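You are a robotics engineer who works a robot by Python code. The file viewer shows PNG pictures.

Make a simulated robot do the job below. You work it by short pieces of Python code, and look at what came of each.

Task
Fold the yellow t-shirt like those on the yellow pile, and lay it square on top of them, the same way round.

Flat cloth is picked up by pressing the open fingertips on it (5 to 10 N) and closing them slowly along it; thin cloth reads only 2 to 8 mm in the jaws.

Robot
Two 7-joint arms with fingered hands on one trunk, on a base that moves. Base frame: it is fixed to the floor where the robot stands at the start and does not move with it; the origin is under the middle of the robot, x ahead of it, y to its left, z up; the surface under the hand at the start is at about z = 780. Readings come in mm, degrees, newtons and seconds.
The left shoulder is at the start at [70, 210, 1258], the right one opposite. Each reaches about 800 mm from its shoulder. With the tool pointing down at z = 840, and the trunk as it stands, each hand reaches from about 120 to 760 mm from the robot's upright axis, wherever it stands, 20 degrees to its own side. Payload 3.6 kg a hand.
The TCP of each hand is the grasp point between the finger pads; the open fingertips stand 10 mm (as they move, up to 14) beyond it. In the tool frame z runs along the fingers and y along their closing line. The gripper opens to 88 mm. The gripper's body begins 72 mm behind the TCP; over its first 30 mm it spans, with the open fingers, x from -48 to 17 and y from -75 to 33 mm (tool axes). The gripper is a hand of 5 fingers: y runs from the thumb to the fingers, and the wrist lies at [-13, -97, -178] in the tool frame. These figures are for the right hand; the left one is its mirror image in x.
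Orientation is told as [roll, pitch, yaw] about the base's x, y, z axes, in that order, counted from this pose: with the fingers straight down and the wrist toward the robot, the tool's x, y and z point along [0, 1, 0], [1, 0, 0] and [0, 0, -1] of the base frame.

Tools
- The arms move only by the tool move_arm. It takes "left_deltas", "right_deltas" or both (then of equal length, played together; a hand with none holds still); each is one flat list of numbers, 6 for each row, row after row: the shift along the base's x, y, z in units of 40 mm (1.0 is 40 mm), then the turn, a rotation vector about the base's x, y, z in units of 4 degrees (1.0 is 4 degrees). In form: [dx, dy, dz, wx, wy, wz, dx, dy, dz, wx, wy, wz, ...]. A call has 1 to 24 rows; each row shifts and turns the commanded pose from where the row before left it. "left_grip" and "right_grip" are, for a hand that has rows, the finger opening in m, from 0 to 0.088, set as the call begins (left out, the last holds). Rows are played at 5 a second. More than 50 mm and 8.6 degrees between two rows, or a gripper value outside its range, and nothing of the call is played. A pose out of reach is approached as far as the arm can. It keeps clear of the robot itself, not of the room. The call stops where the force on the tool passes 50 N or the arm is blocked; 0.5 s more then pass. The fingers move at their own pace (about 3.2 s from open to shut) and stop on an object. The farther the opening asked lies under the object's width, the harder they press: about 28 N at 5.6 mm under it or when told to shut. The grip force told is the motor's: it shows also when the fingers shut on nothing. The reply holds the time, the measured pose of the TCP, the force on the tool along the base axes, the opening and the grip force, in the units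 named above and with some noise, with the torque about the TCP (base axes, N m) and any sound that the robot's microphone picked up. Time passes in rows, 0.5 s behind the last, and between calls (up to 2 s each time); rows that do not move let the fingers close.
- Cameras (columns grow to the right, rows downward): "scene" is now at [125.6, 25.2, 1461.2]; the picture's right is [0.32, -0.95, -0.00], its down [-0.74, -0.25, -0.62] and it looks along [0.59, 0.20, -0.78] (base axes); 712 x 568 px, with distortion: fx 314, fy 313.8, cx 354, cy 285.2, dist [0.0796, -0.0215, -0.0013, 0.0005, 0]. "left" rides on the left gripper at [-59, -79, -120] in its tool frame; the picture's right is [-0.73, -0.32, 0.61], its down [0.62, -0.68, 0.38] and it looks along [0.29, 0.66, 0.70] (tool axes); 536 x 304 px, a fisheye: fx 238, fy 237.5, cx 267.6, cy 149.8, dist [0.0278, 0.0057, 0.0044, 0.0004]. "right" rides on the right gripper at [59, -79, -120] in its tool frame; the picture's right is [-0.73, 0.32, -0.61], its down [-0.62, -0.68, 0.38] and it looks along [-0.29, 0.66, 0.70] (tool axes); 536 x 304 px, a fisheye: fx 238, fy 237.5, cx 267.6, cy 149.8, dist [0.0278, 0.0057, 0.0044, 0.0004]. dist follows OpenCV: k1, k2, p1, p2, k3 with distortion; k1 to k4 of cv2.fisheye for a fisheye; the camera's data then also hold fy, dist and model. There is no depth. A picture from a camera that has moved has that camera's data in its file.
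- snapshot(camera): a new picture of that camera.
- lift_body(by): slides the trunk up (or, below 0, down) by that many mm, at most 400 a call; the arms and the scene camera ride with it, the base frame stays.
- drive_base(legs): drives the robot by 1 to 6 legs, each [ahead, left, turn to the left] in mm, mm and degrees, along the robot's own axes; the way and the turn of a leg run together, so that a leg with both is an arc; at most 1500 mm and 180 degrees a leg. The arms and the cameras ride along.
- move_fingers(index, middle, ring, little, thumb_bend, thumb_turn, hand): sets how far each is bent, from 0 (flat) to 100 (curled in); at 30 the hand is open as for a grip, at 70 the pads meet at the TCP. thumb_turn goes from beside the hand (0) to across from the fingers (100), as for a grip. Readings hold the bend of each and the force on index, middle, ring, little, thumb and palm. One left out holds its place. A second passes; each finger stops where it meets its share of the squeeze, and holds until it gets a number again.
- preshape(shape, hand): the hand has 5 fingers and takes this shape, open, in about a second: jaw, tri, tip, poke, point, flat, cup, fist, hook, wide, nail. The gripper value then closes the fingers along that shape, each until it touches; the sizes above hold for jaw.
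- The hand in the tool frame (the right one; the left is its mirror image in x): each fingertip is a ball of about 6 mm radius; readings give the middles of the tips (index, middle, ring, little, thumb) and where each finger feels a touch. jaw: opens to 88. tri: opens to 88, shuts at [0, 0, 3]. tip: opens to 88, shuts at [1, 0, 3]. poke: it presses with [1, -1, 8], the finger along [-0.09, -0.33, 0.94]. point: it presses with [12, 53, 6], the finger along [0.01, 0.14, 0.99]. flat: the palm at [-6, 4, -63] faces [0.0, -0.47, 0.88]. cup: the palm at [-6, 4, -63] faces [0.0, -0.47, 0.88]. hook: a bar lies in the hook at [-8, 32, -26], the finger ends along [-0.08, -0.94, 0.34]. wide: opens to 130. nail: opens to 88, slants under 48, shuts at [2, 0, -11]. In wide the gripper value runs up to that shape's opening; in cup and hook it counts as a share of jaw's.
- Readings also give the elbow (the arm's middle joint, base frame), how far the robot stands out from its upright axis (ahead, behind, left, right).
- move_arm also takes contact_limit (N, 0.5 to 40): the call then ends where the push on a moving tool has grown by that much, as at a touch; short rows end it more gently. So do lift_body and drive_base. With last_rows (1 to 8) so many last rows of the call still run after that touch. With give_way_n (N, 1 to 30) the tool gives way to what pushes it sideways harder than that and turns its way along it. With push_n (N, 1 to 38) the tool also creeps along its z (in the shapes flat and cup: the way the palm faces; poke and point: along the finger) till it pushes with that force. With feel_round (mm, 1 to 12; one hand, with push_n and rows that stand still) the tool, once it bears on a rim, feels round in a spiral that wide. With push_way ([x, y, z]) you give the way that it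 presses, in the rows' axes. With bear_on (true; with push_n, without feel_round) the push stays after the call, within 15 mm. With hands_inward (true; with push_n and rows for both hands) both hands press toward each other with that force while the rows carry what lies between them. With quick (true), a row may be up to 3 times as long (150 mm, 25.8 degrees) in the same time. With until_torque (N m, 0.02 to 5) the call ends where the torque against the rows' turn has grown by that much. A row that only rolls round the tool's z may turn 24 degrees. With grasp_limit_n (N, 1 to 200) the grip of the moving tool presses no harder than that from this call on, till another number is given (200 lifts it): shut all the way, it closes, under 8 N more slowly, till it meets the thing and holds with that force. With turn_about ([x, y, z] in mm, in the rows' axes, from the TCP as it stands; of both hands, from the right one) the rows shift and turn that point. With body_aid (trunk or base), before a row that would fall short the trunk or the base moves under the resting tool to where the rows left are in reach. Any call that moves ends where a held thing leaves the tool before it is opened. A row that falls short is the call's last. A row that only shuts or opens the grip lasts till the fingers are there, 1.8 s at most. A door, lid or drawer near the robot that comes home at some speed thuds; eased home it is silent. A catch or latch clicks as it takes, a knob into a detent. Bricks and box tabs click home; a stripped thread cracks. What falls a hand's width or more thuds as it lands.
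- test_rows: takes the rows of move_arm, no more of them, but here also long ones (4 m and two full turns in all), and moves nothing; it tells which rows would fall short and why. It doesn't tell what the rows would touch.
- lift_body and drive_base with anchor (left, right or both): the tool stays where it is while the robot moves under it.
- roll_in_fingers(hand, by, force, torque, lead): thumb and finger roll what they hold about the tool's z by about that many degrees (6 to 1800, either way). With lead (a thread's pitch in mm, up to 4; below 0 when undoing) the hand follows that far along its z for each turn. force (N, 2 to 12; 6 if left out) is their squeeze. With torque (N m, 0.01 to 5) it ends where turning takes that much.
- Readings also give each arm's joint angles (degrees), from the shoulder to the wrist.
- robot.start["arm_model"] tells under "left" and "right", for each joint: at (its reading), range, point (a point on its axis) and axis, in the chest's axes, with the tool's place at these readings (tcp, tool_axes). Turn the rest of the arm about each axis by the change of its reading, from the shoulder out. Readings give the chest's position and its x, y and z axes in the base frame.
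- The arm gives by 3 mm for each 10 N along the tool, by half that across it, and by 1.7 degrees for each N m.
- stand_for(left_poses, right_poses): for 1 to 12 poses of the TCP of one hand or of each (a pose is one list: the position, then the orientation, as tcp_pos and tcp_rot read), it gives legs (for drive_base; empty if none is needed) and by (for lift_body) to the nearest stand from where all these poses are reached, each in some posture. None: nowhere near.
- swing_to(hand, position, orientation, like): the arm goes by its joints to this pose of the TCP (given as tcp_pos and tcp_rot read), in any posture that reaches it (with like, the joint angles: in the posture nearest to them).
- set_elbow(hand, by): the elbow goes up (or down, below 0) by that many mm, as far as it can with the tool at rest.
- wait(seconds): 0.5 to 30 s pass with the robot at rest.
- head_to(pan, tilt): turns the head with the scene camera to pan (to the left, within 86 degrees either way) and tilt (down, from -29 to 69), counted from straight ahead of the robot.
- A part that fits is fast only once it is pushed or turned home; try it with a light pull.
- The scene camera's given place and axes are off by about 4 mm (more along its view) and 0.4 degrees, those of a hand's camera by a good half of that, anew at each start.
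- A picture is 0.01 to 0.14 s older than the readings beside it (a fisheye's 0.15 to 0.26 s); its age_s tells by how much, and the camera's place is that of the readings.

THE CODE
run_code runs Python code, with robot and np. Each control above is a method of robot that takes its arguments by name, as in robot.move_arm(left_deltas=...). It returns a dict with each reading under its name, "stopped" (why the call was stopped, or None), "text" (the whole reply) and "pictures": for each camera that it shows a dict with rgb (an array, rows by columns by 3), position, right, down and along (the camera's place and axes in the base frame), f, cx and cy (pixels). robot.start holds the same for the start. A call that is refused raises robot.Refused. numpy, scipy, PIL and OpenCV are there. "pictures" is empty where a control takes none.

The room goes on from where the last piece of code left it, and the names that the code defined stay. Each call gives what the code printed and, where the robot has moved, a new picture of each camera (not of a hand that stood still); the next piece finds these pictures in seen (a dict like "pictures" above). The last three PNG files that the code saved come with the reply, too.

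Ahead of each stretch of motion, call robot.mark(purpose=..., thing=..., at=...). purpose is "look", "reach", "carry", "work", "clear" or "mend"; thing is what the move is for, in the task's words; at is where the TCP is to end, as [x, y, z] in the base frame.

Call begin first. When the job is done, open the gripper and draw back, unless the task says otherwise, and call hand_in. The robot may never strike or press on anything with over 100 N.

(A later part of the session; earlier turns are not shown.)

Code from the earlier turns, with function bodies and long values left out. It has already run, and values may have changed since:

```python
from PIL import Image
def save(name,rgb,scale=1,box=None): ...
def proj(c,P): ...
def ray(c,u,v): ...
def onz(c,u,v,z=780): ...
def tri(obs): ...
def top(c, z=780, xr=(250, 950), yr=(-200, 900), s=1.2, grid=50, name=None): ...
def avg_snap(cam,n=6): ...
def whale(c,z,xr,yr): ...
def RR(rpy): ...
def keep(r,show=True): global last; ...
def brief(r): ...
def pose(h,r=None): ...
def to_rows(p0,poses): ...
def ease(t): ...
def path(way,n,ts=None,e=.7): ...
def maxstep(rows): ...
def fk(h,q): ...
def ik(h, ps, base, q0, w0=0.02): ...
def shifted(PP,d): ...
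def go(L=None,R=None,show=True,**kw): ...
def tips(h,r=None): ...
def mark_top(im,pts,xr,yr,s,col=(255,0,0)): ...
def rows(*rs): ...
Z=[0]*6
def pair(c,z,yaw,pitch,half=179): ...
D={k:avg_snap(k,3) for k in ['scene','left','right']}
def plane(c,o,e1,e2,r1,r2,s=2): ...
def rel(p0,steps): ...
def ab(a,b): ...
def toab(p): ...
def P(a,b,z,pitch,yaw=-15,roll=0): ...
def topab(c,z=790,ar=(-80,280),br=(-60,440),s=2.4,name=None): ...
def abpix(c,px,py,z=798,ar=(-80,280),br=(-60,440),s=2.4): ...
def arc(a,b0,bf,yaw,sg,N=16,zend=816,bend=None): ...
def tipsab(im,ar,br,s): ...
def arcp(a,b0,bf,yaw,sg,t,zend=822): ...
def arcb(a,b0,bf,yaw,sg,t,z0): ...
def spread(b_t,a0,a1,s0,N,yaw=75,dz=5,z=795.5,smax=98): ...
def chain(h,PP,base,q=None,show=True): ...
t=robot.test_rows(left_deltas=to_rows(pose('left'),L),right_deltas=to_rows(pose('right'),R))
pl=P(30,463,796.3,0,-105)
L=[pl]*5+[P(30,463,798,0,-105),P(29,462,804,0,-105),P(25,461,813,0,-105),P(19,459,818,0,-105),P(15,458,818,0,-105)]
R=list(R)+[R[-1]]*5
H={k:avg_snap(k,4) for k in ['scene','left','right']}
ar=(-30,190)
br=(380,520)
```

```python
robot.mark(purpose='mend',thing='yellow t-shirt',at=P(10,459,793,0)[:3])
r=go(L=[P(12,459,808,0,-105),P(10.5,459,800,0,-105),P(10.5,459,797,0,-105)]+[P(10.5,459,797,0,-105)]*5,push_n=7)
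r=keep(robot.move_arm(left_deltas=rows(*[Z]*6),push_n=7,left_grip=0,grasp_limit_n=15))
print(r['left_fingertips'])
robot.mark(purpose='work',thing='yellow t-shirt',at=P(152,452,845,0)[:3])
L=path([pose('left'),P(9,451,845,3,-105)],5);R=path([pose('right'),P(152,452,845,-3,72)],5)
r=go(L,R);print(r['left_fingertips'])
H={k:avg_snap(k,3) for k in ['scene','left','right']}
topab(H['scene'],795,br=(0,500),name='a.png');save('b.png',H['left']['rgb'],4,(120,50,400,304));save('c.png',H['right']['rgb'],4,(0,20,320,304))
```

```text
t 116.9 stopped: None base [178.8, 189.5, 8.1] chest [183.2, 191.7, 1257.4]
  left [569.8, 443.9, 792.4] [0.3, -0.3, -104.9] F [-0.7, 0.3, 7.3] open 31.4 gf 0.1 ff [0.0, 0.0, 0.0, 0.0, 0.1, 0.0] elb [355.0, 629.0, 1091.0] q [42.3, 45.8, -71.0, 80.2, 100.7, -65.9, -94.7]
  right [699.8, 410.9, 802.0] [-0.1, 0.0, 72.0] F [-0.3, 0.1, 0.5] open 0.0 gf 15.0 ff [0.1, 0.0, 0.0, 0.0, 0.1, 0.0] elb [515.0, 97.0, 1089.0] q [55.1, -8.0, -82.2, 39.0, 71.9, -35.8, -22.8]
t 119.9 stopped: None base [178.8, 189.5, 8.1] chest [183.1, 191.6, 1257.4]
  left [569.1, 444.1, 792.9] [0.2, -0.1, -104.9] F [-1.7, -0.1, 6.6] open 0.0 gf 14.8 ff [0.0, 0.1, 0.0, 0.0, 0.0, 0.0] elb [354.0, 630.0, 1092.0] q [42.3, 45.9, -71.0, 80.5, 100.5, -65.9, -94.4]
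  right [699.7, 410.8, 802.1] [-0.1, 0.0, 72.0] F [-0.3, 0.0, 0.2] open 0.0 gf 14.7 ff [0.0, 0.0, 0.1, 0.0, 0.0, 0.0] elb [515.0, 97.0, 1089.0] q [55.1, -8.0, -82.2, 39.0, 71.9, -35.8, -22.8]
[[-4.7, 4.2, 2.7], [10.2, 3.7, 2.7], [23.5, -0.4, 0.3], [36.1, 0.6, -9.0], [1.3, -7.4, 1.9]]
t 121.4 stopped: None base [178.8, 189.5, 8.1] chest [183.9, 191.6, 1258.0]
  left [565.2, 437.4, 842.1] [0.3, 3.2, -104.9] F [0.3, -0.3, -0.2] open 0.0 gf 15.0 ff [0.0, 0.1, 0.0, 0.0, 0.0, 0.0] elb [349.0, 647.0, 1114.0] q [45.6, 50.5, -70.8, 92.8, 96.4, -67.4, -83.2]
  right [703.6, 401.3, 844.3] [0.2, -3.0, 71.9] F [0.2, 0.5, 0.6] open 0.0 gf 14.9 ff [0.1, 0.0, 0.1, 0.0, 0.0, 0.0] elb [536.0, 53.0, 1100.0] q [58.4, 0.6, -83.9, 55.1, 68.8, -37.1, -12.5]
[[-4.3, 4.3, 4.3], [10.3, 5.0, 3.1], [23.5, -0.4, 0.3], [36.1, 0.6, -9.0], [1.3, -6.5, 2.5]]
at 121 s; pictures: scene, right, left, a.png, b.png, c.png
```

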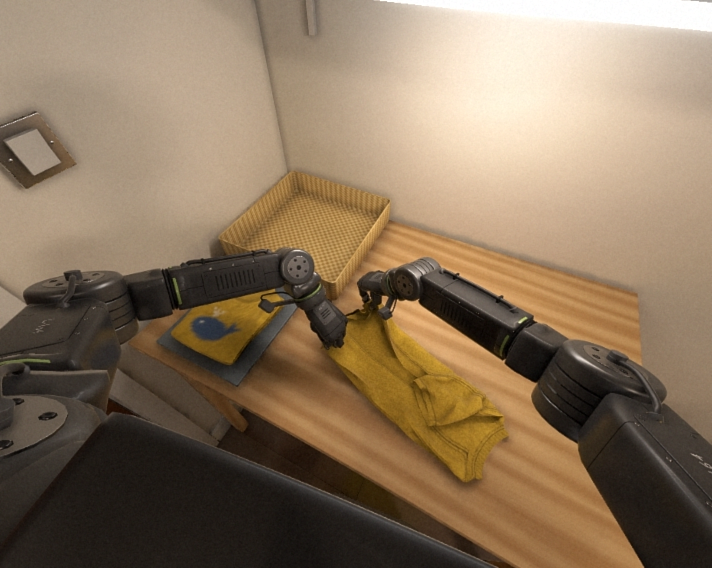

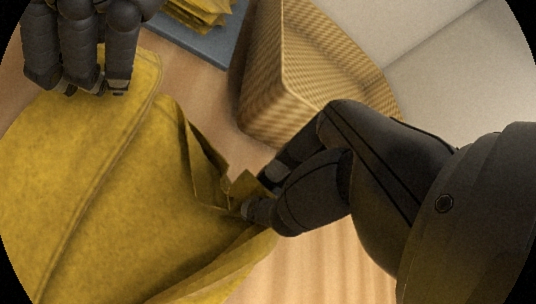

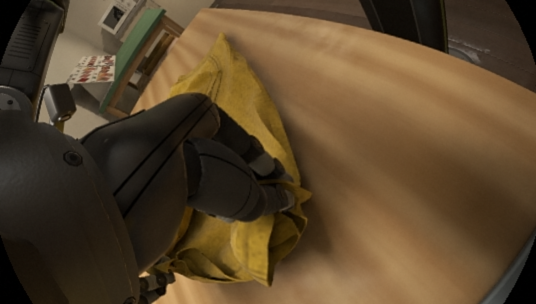

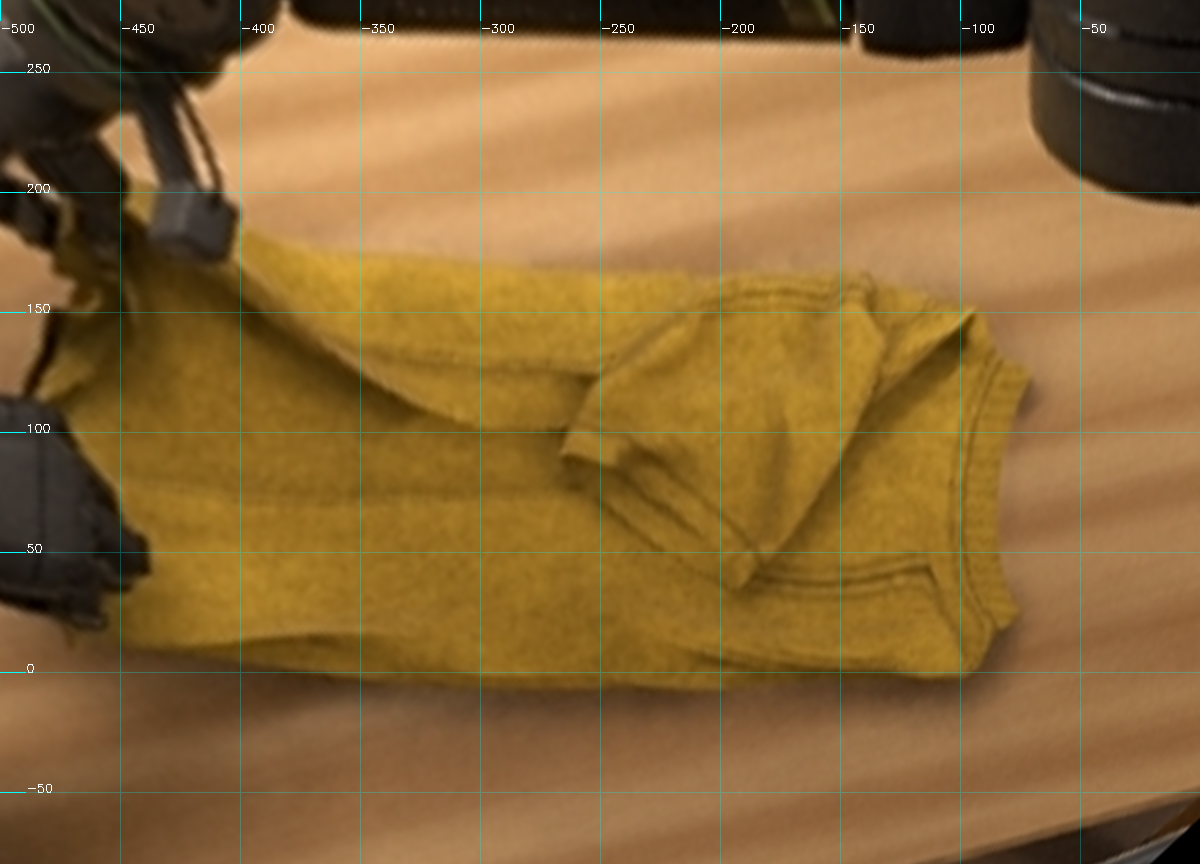

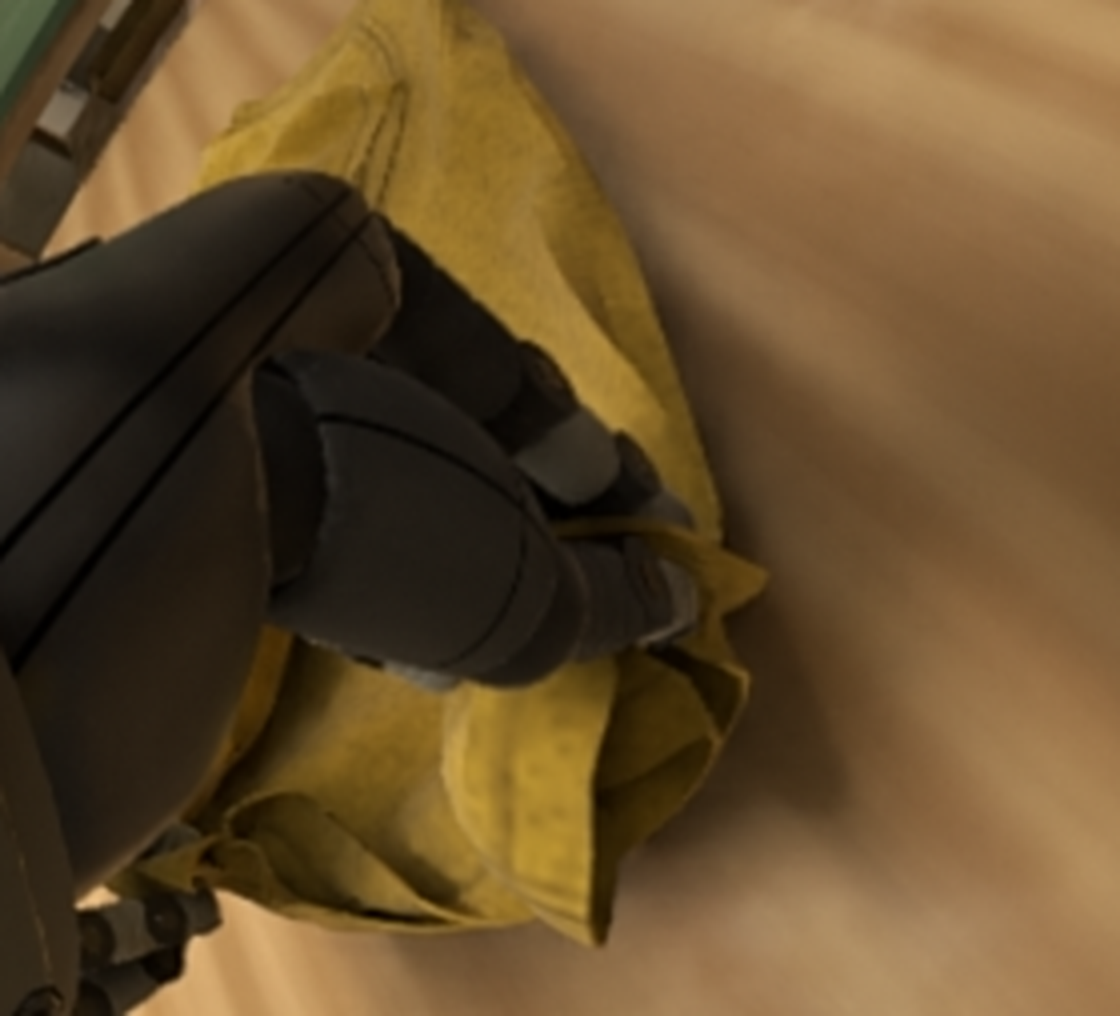

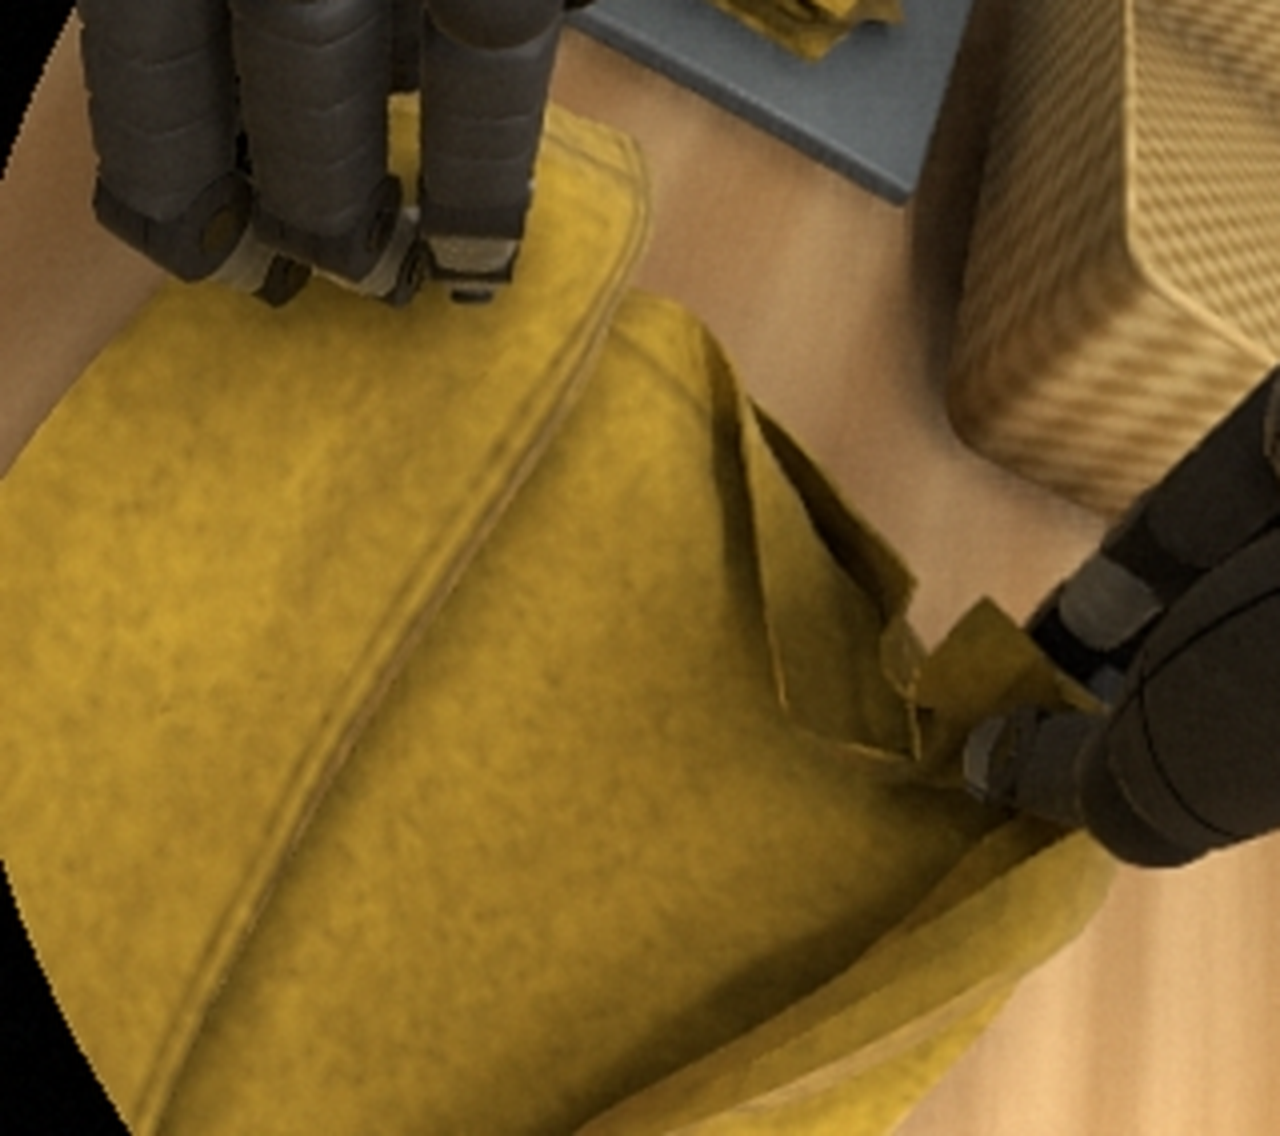

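```python
def arc2(a,b0,bf,yaw,sg,t,zend=826):
    th=np.pi*t;r=(b0-bf)-(14 if t<.5 else 8)*abs(np.sin(2*th))
    return P(a,bf+r*np.cos(th),793+r*np.sin(th)*.97+(zend-793)*t**2,sg*32*t,yaw)
ts=path([[.1],[.62]],12)[:,0]
L=[arc2(9-5*min(1,(t-.1)/.2),460,294,-105,1,t) for t in ts];R=[arc2(152+3*min(1,(t-.1)/.2),462,290,72,-1,t) for t in ts]
print(np.round(L[0]),np.round(R[0]),maxstep(to_rows(pose('left'),L)),maxstep(to_rows(pose('right'),R)))
t=robot.test_rows(left_deltas=to_rows(pose('left'),L+[arc2(4,460,294,-105,1,1)]),right_deltas=to_rows(pose('right'),R+[arc2(155,462,290,72,-1,1)]));print(t['text'][:100])
assert t['text'].startswith('every')
robot.mark(purpose='work',thing='yellow t-shirt',at=arc2(155,462,290,72,-1,1)[:3])
r=go(L,R)
H={k:avg_snap(k,3) for k in ['scene','left','right']}
topab(H['scene'],795,br=(0,500),name='a.png');save('b.png',H['left']['rgb'],3,(120,0,460,304));save('c.png',H['right']['rgb'],3,(0,0,340,304))
```

```text
[ 562.  426.  849.    0.    4. -105.] [701. 390. 851.   0.  -4.  72.] (np.float64(30.5), np.float64(1.9)) (np.float64(31.6), np.float64(1.9))
every row is in reach
left fingertips at the last pose, as now bent (base frame): [[473.0, 126.0, 82
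t 125.1 stopped: None base [178.8, 189.5, 8.1] chest [183.9, 189.4, 1258.2]
  left [504.8, 229.1, 950.4] [-0.2, 19.8, -105.0] F [0.5, -0.1, -0.4] open 0.0 gf 15.2 ff [0.0, 0.0, 0.0, 0.0, 0.0, 0.0] elb [488.0, 544.0, 1189.0] q [77.1, 23.8, -98.1, 118.8, 78.3, -67.8, -17.5]
  right [649.6, 184.4, 955.7] [0.1, -19.9, 71.8] F [-0.5, 0.6, -0.1] open 0.0 gf 15.1 ff [0.0, 0.0, 0.0, 0.0, 0.0, 0.0] elb [475.0, -217.0, 1143.0] q [53.2, 54.6, -77.3, 114.0, 73.2, -25.8, -11.3]
at 125 s; pictures: scene, right, left, a.png, b.png, c.png
```

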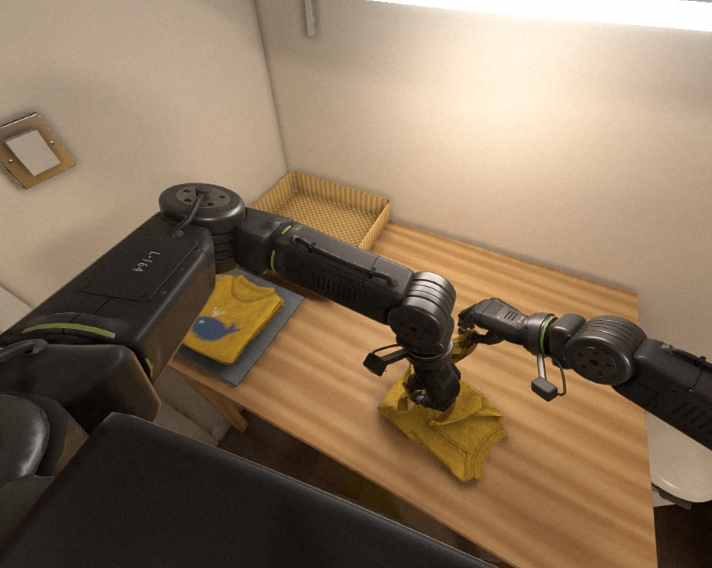

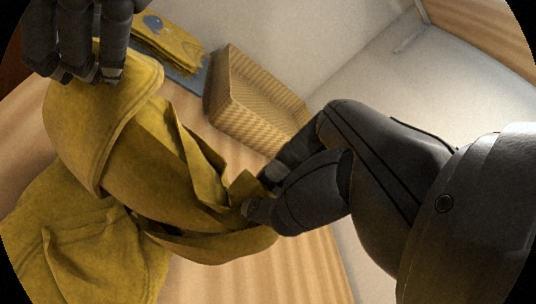

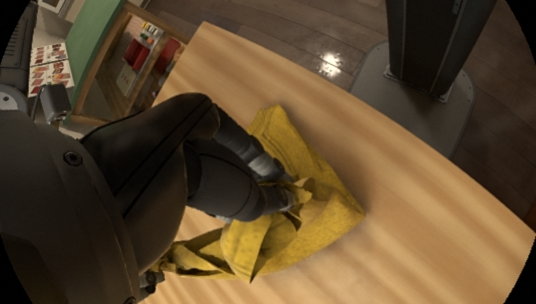

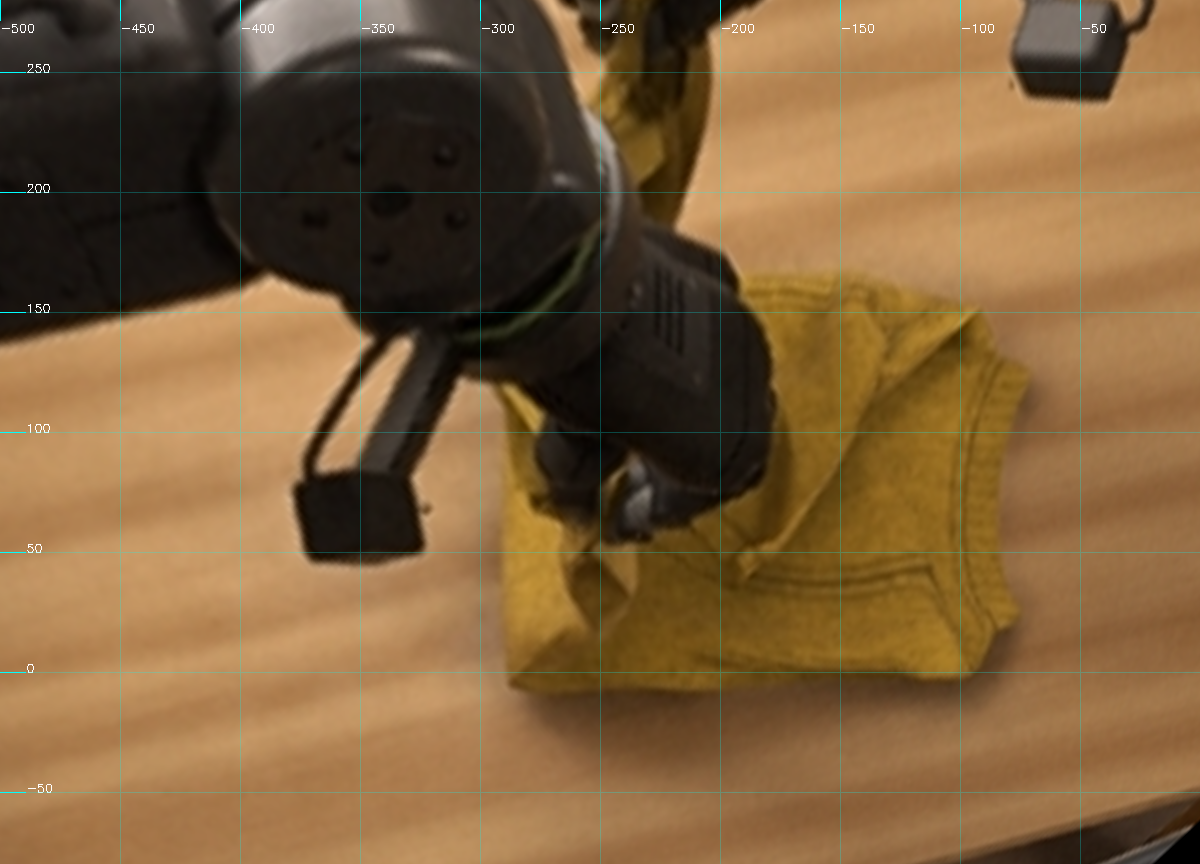

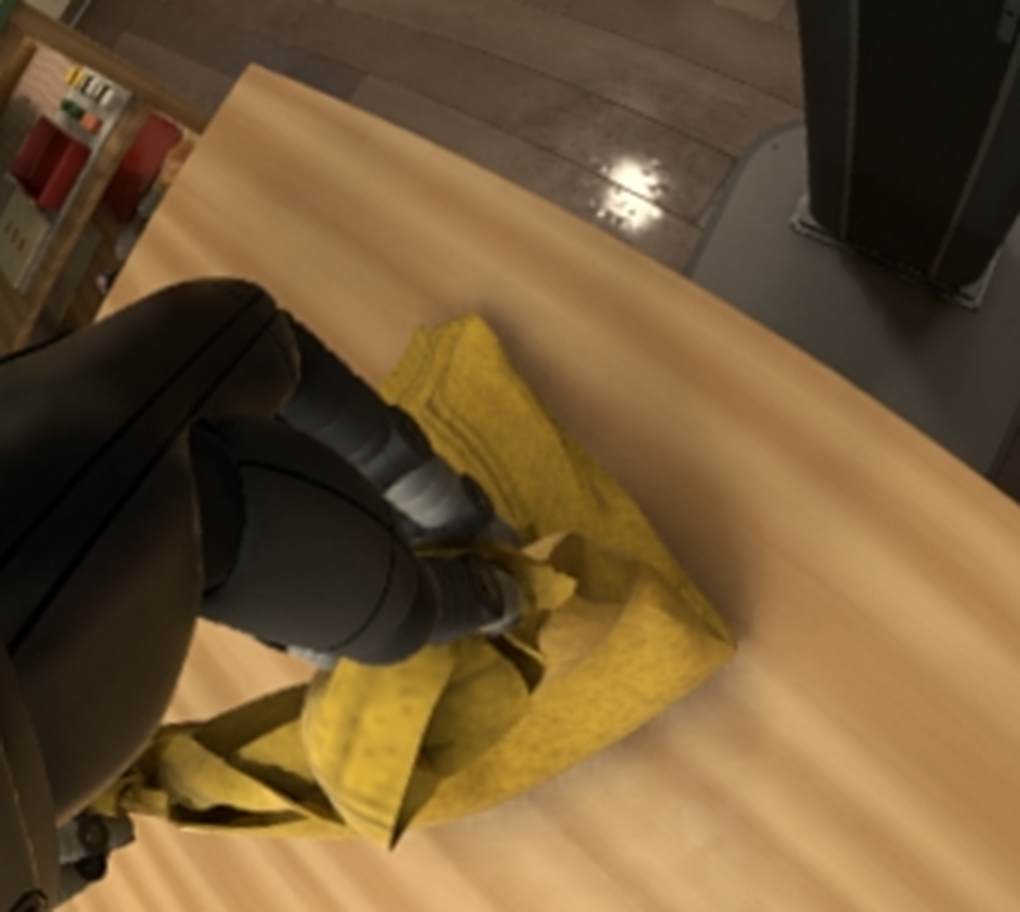

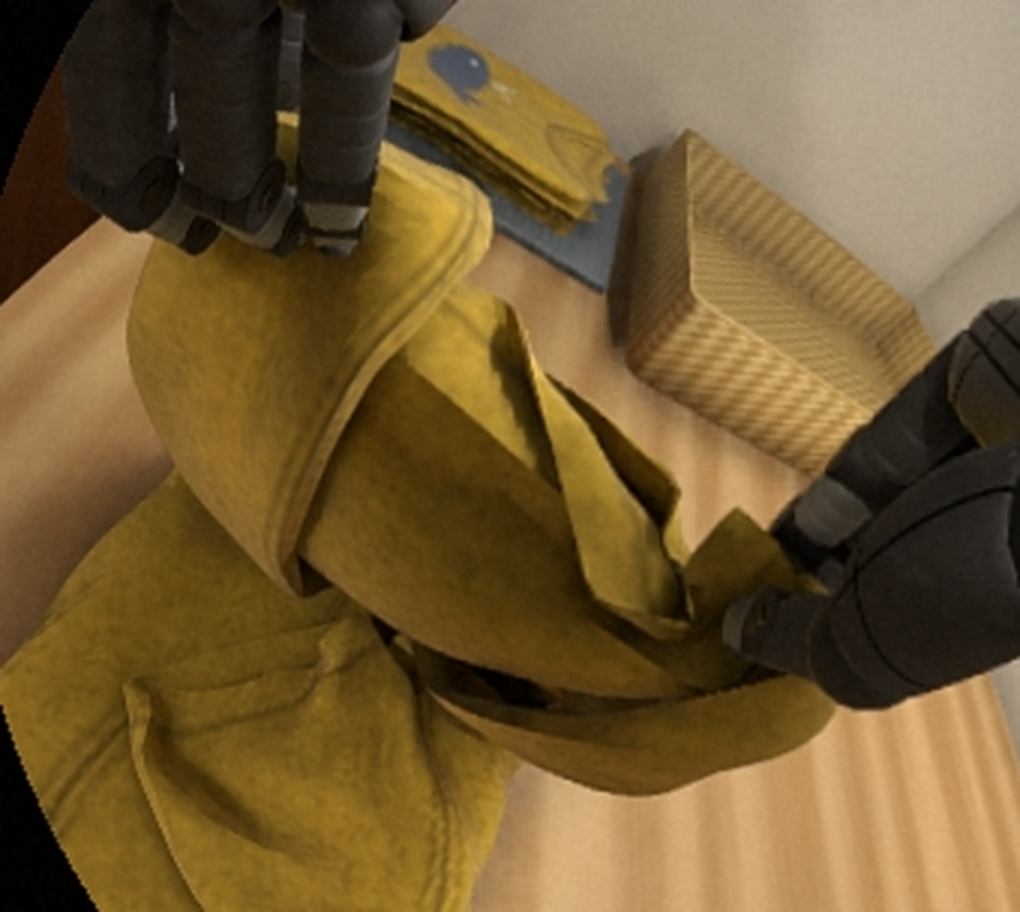

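```python
L=path([pose('left'),P(4,180,900,26,-105),P(4,143,836,32,-105)],9,ts=[0,.47,1])
R=path([pose('right'),P(153,170,903,-26,72),P(151,131,838,-32,72)],9,ts=[0,.47,1])
r=go(L,R)
H={k:avg_snap(k,4) for k in ['scene','left','right']}
topab(H['scene'],800,br=(0,400),s=2.8,name='a.png');save('b.png',H['left']['rgb'],3,(120,0,460,304));save('c.png',H['right']['rgb'],3,(0,0,340,304))
```

```text
t 127.7 stopped: None base [178.8, 189.5, 8.1] chest [183.3, 188.1, 1258.1]
  left [480.4, 140.8, 836.3] [-0.2, 32.0, -105.2] F [0.7, -0.1, -0.1] open 0.0 gf 15.0 ff [0.0, 0.1, 0.0, 0.0, 0.0, 0.0] elb [496.0, 408.0, 1120.0] q [64.9, -2.0, -108.6, 95.5, 63.3, -71.5, -8.4]
  right [619.4, 90.9, 838.4] [-0.4, -32.1, 72.4] F [0.3, 1.1, 0.2] open 0.0 gf 14.6 ff [0.0, 0.1, 0.0, 0.0, 0.0, 0.0] elb [364.0, -236.0, 1069.0] q [9.3, 54.4, -45.2, 96.8, 134.9, -28.4, -99.6]
at 128 s; pictures: scene, right, left, a.png, b.png, c.png
```

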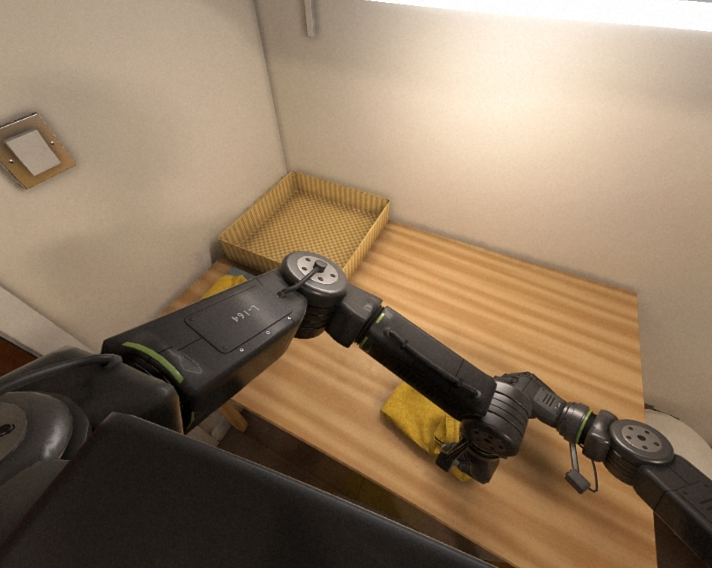

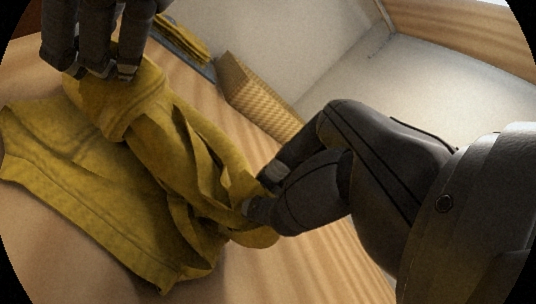

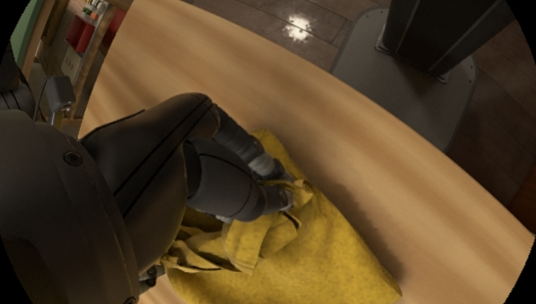

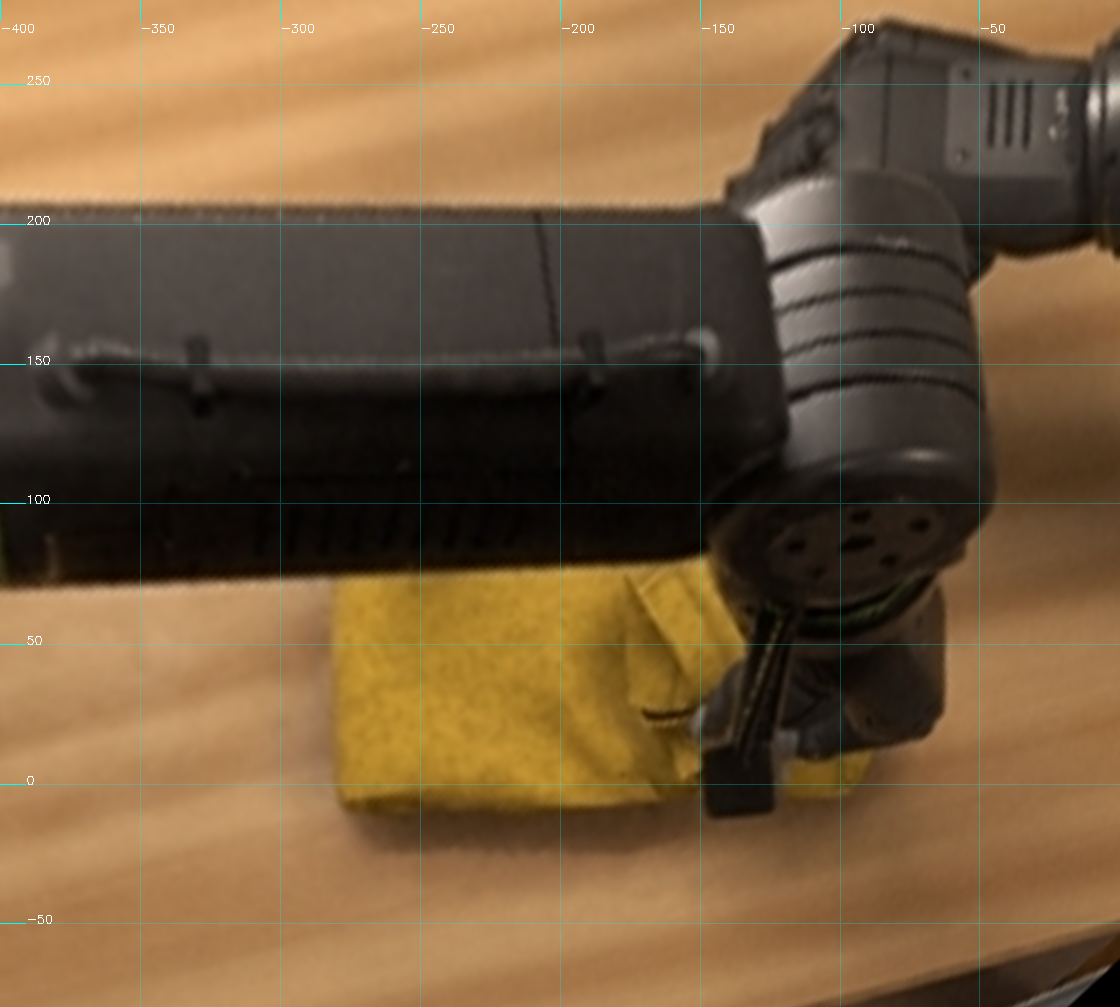

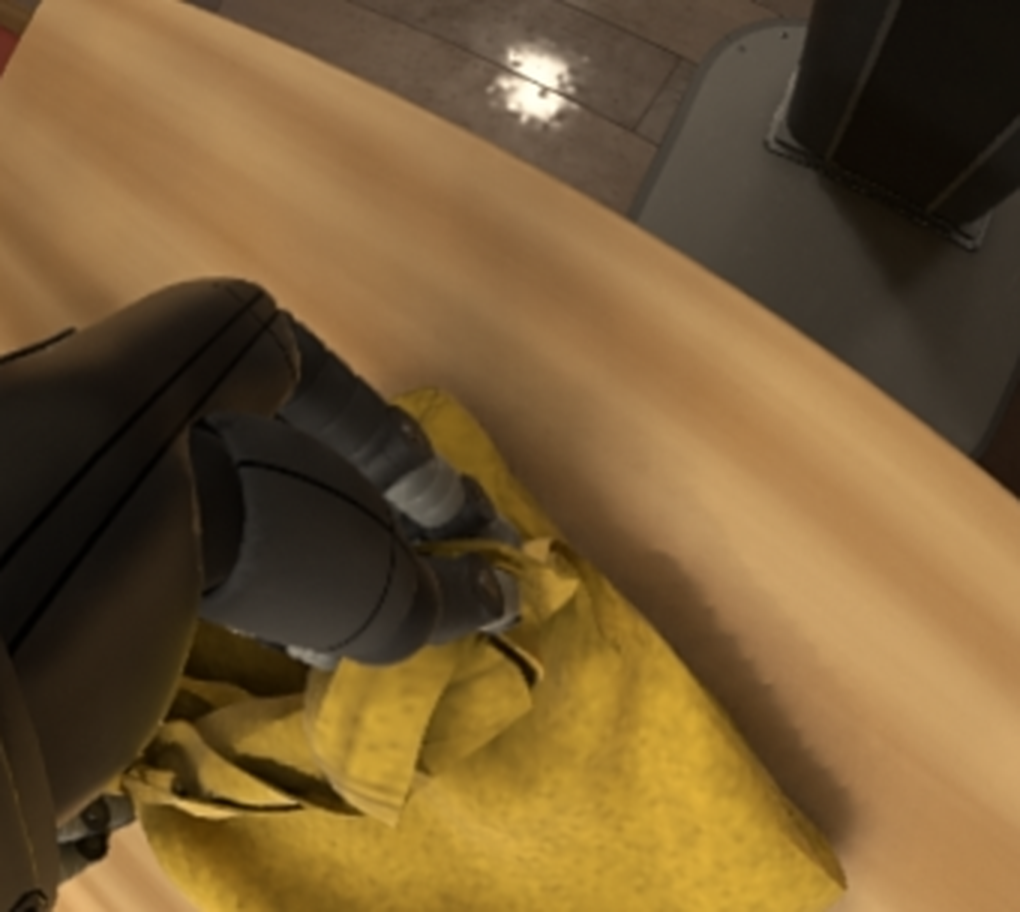

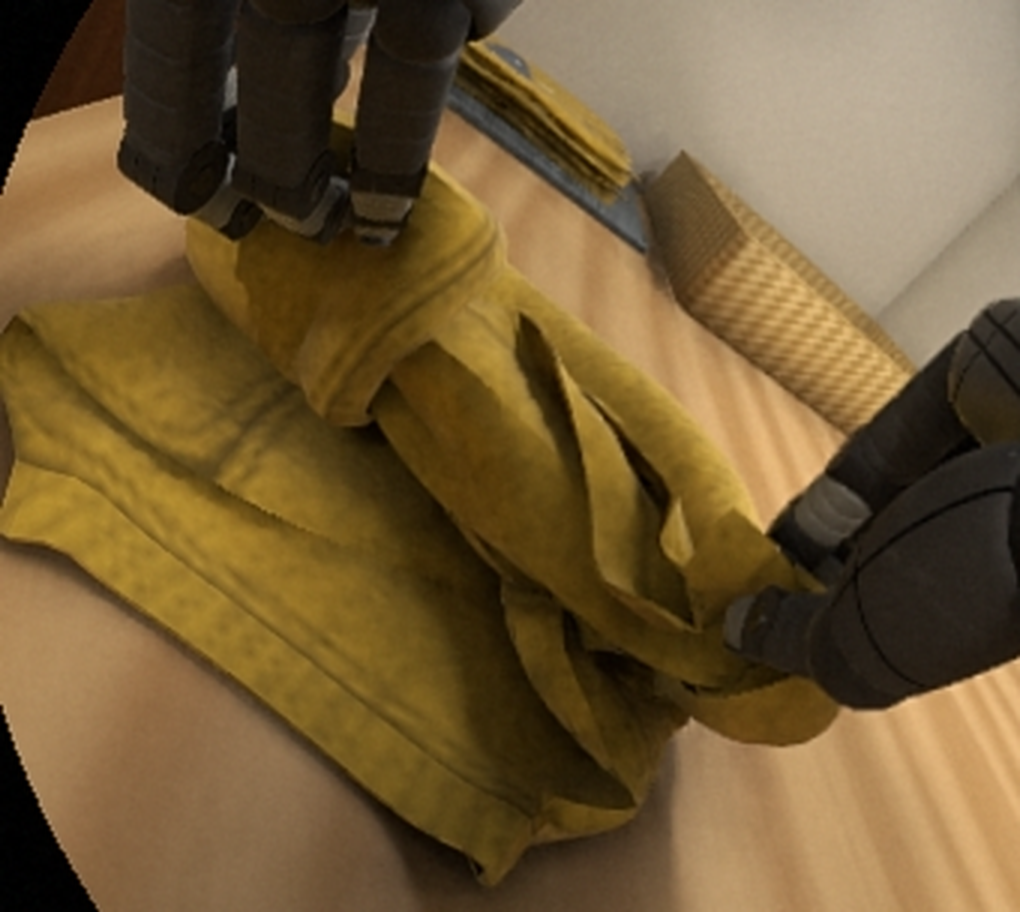

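```python
K=avg_snap('right',12)
save('a.png',K['rgb'],12,(140,0,240,90))
save('b.png',D['scene']['rgb'],8,(170,260,300,380))
Image.fromarray(plane(K,[0,600,0],[1,0,0],[0,0,1],(420,720),(760,860),4)).save('c.png')
print(K['position'])
```

```text
[522.8 -16.1 897.2]
at 128 s; pictures: a.png, b.png, c.png
```

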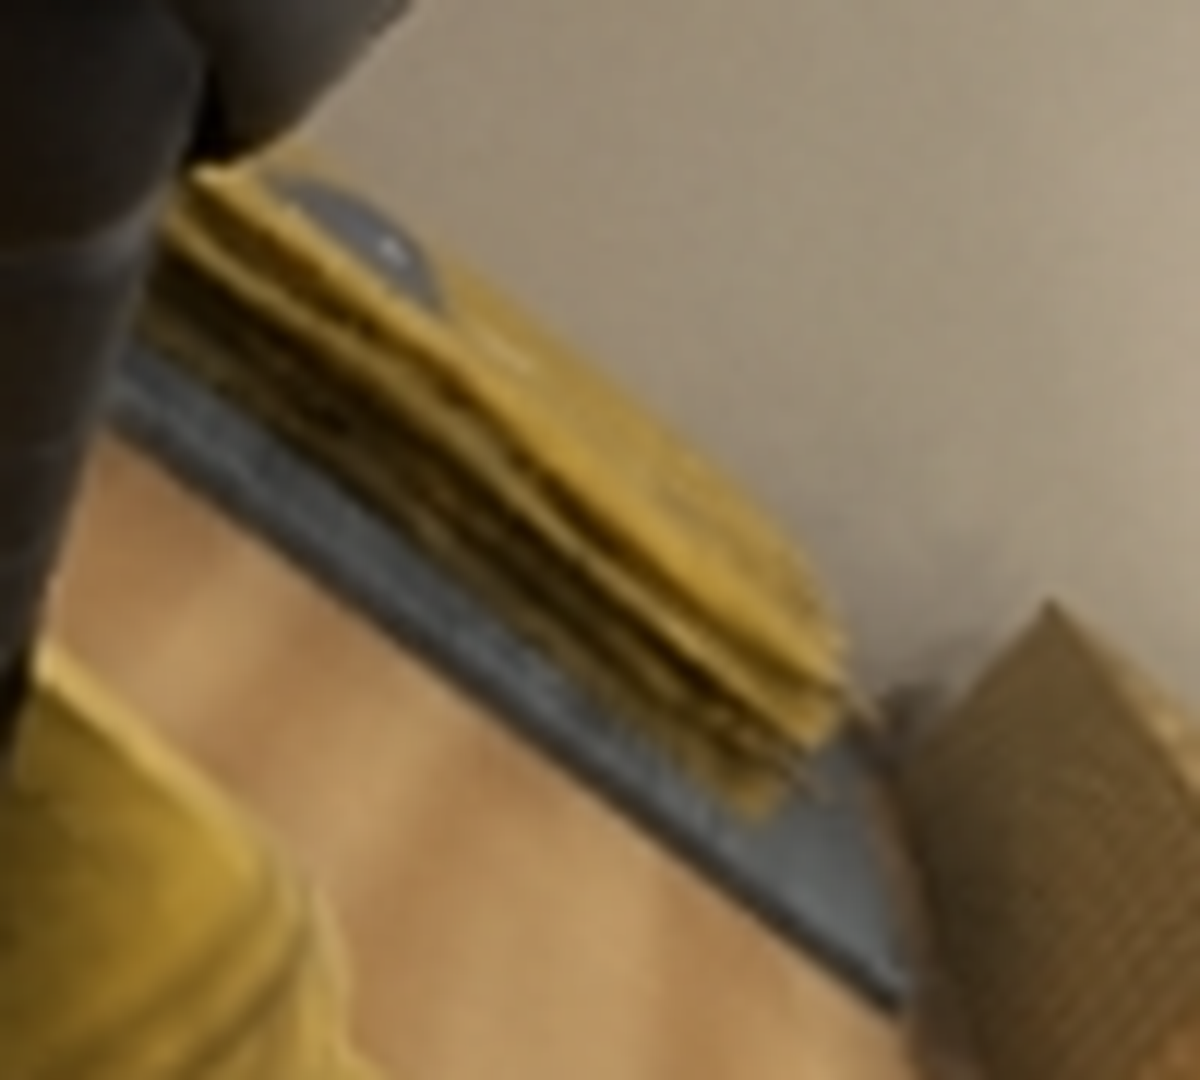

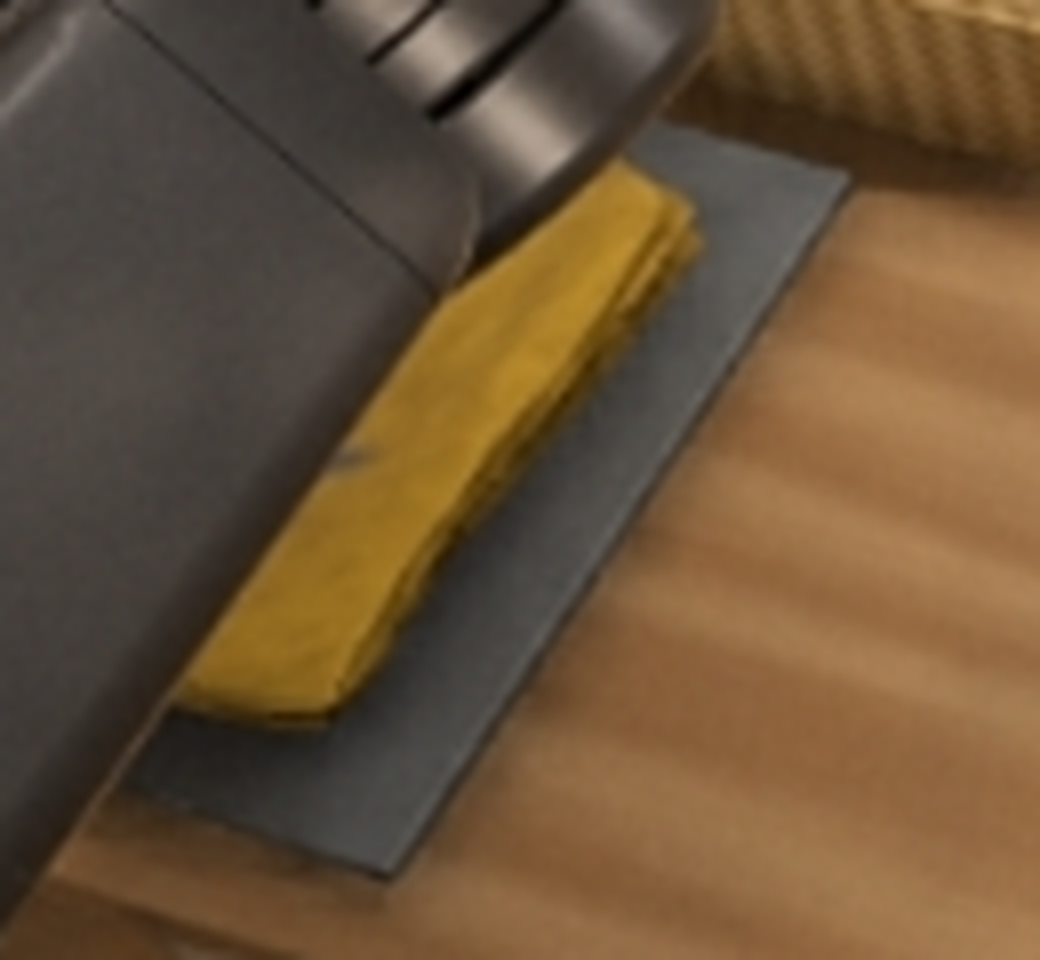

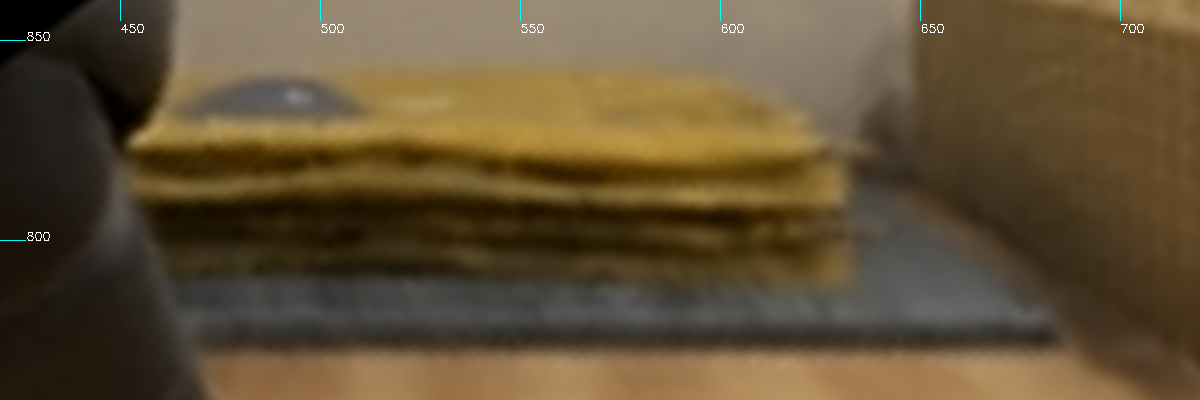

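```python
L=path([pose('left'),P(5,152,828,45,-105)],5);R=path([pose('right'),P(148,142,829,-45,72)],5)
L2=[L[-1]]*2+list(path([L[-1],P(7,146,834,42,-105),P(18,156,866,25,-105),P(30,185,872,8,-105)],9,ts=[0,.3,.68,1],e=.3))
R2=[R[-1]]*2+list(path([R[-1],P(147,136,835,-42,72),P(142,150,867,-25,73),P(136,185,872,-8,75)],9,ts=[0,.3,.68,1],e=.3))
t=robot.test_rows(left_deltas=to_rows(pose('left'),list(L)+L2),right_deltas=to_rows(pose('right'),list(R)+R2));print(t['text'][:300])
assert t['text'].startswith('every')
robot.mark(purpose='work',thing='yellow t-shirt',at=R[-1][:3])
r=go(L,R)
H={k:avg_snap(k,3) for k in ['scene','left','right']}
topab(H['scene'],800,br=(0,400),s=2.2,name='a.png');save('b.png',H['left']['rgb'],3,(120,0,460,304));save('c.png',H['right']['rgb'],3,(0,0,340,304))
```

```text
every row is in reach
left fingertips at the last pose, as now bent (base frame): [[512.0, 172.0, 867.0], [526.0, 168.0, 868.0], [540.0, 169.0, 872.0], [551.0, 164.0, 882.0], [520.0, 181.0, 870.0]]
right fingertips at the last pose, as now bent (base frame): [[620.0, 152.0, 868.0], [629.0, 150.0, 86
t 129.3 stopped: None base [178.8, 189.5, 8.1] chest [183.2, 188.1, 1257.8]
  left [484.7, 149.1, 827.8] [-0.1, 45.0, -105.0] F [0.8, -0.5, 0.4] open 0.0 gf 15.2 ff [0.0, 0.0, 0.0, 0.1, 0.0, 0.0] elb [493.0, 367.0, 1120.0] q [64.6, -9.7, -112.3, 87.7, 63.5, -80.9, -6.5]
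  right [619.7, 102.4, 829.3] [0.2, -45.1, 71.8] F [0.2, 1.2, -0.6] open 0.0 gf 14.8 ff [0.1, 0.1, 0.0, 0.0, 0.0, 0.0] elb [334.0, -197.0, 1020.0] q [0.6, 41.9, -30.8, 86.1, 141.5, -43.5, -114.5]
at 129 s; pictures: scene, right, left, a.png, b.png, c.png
```

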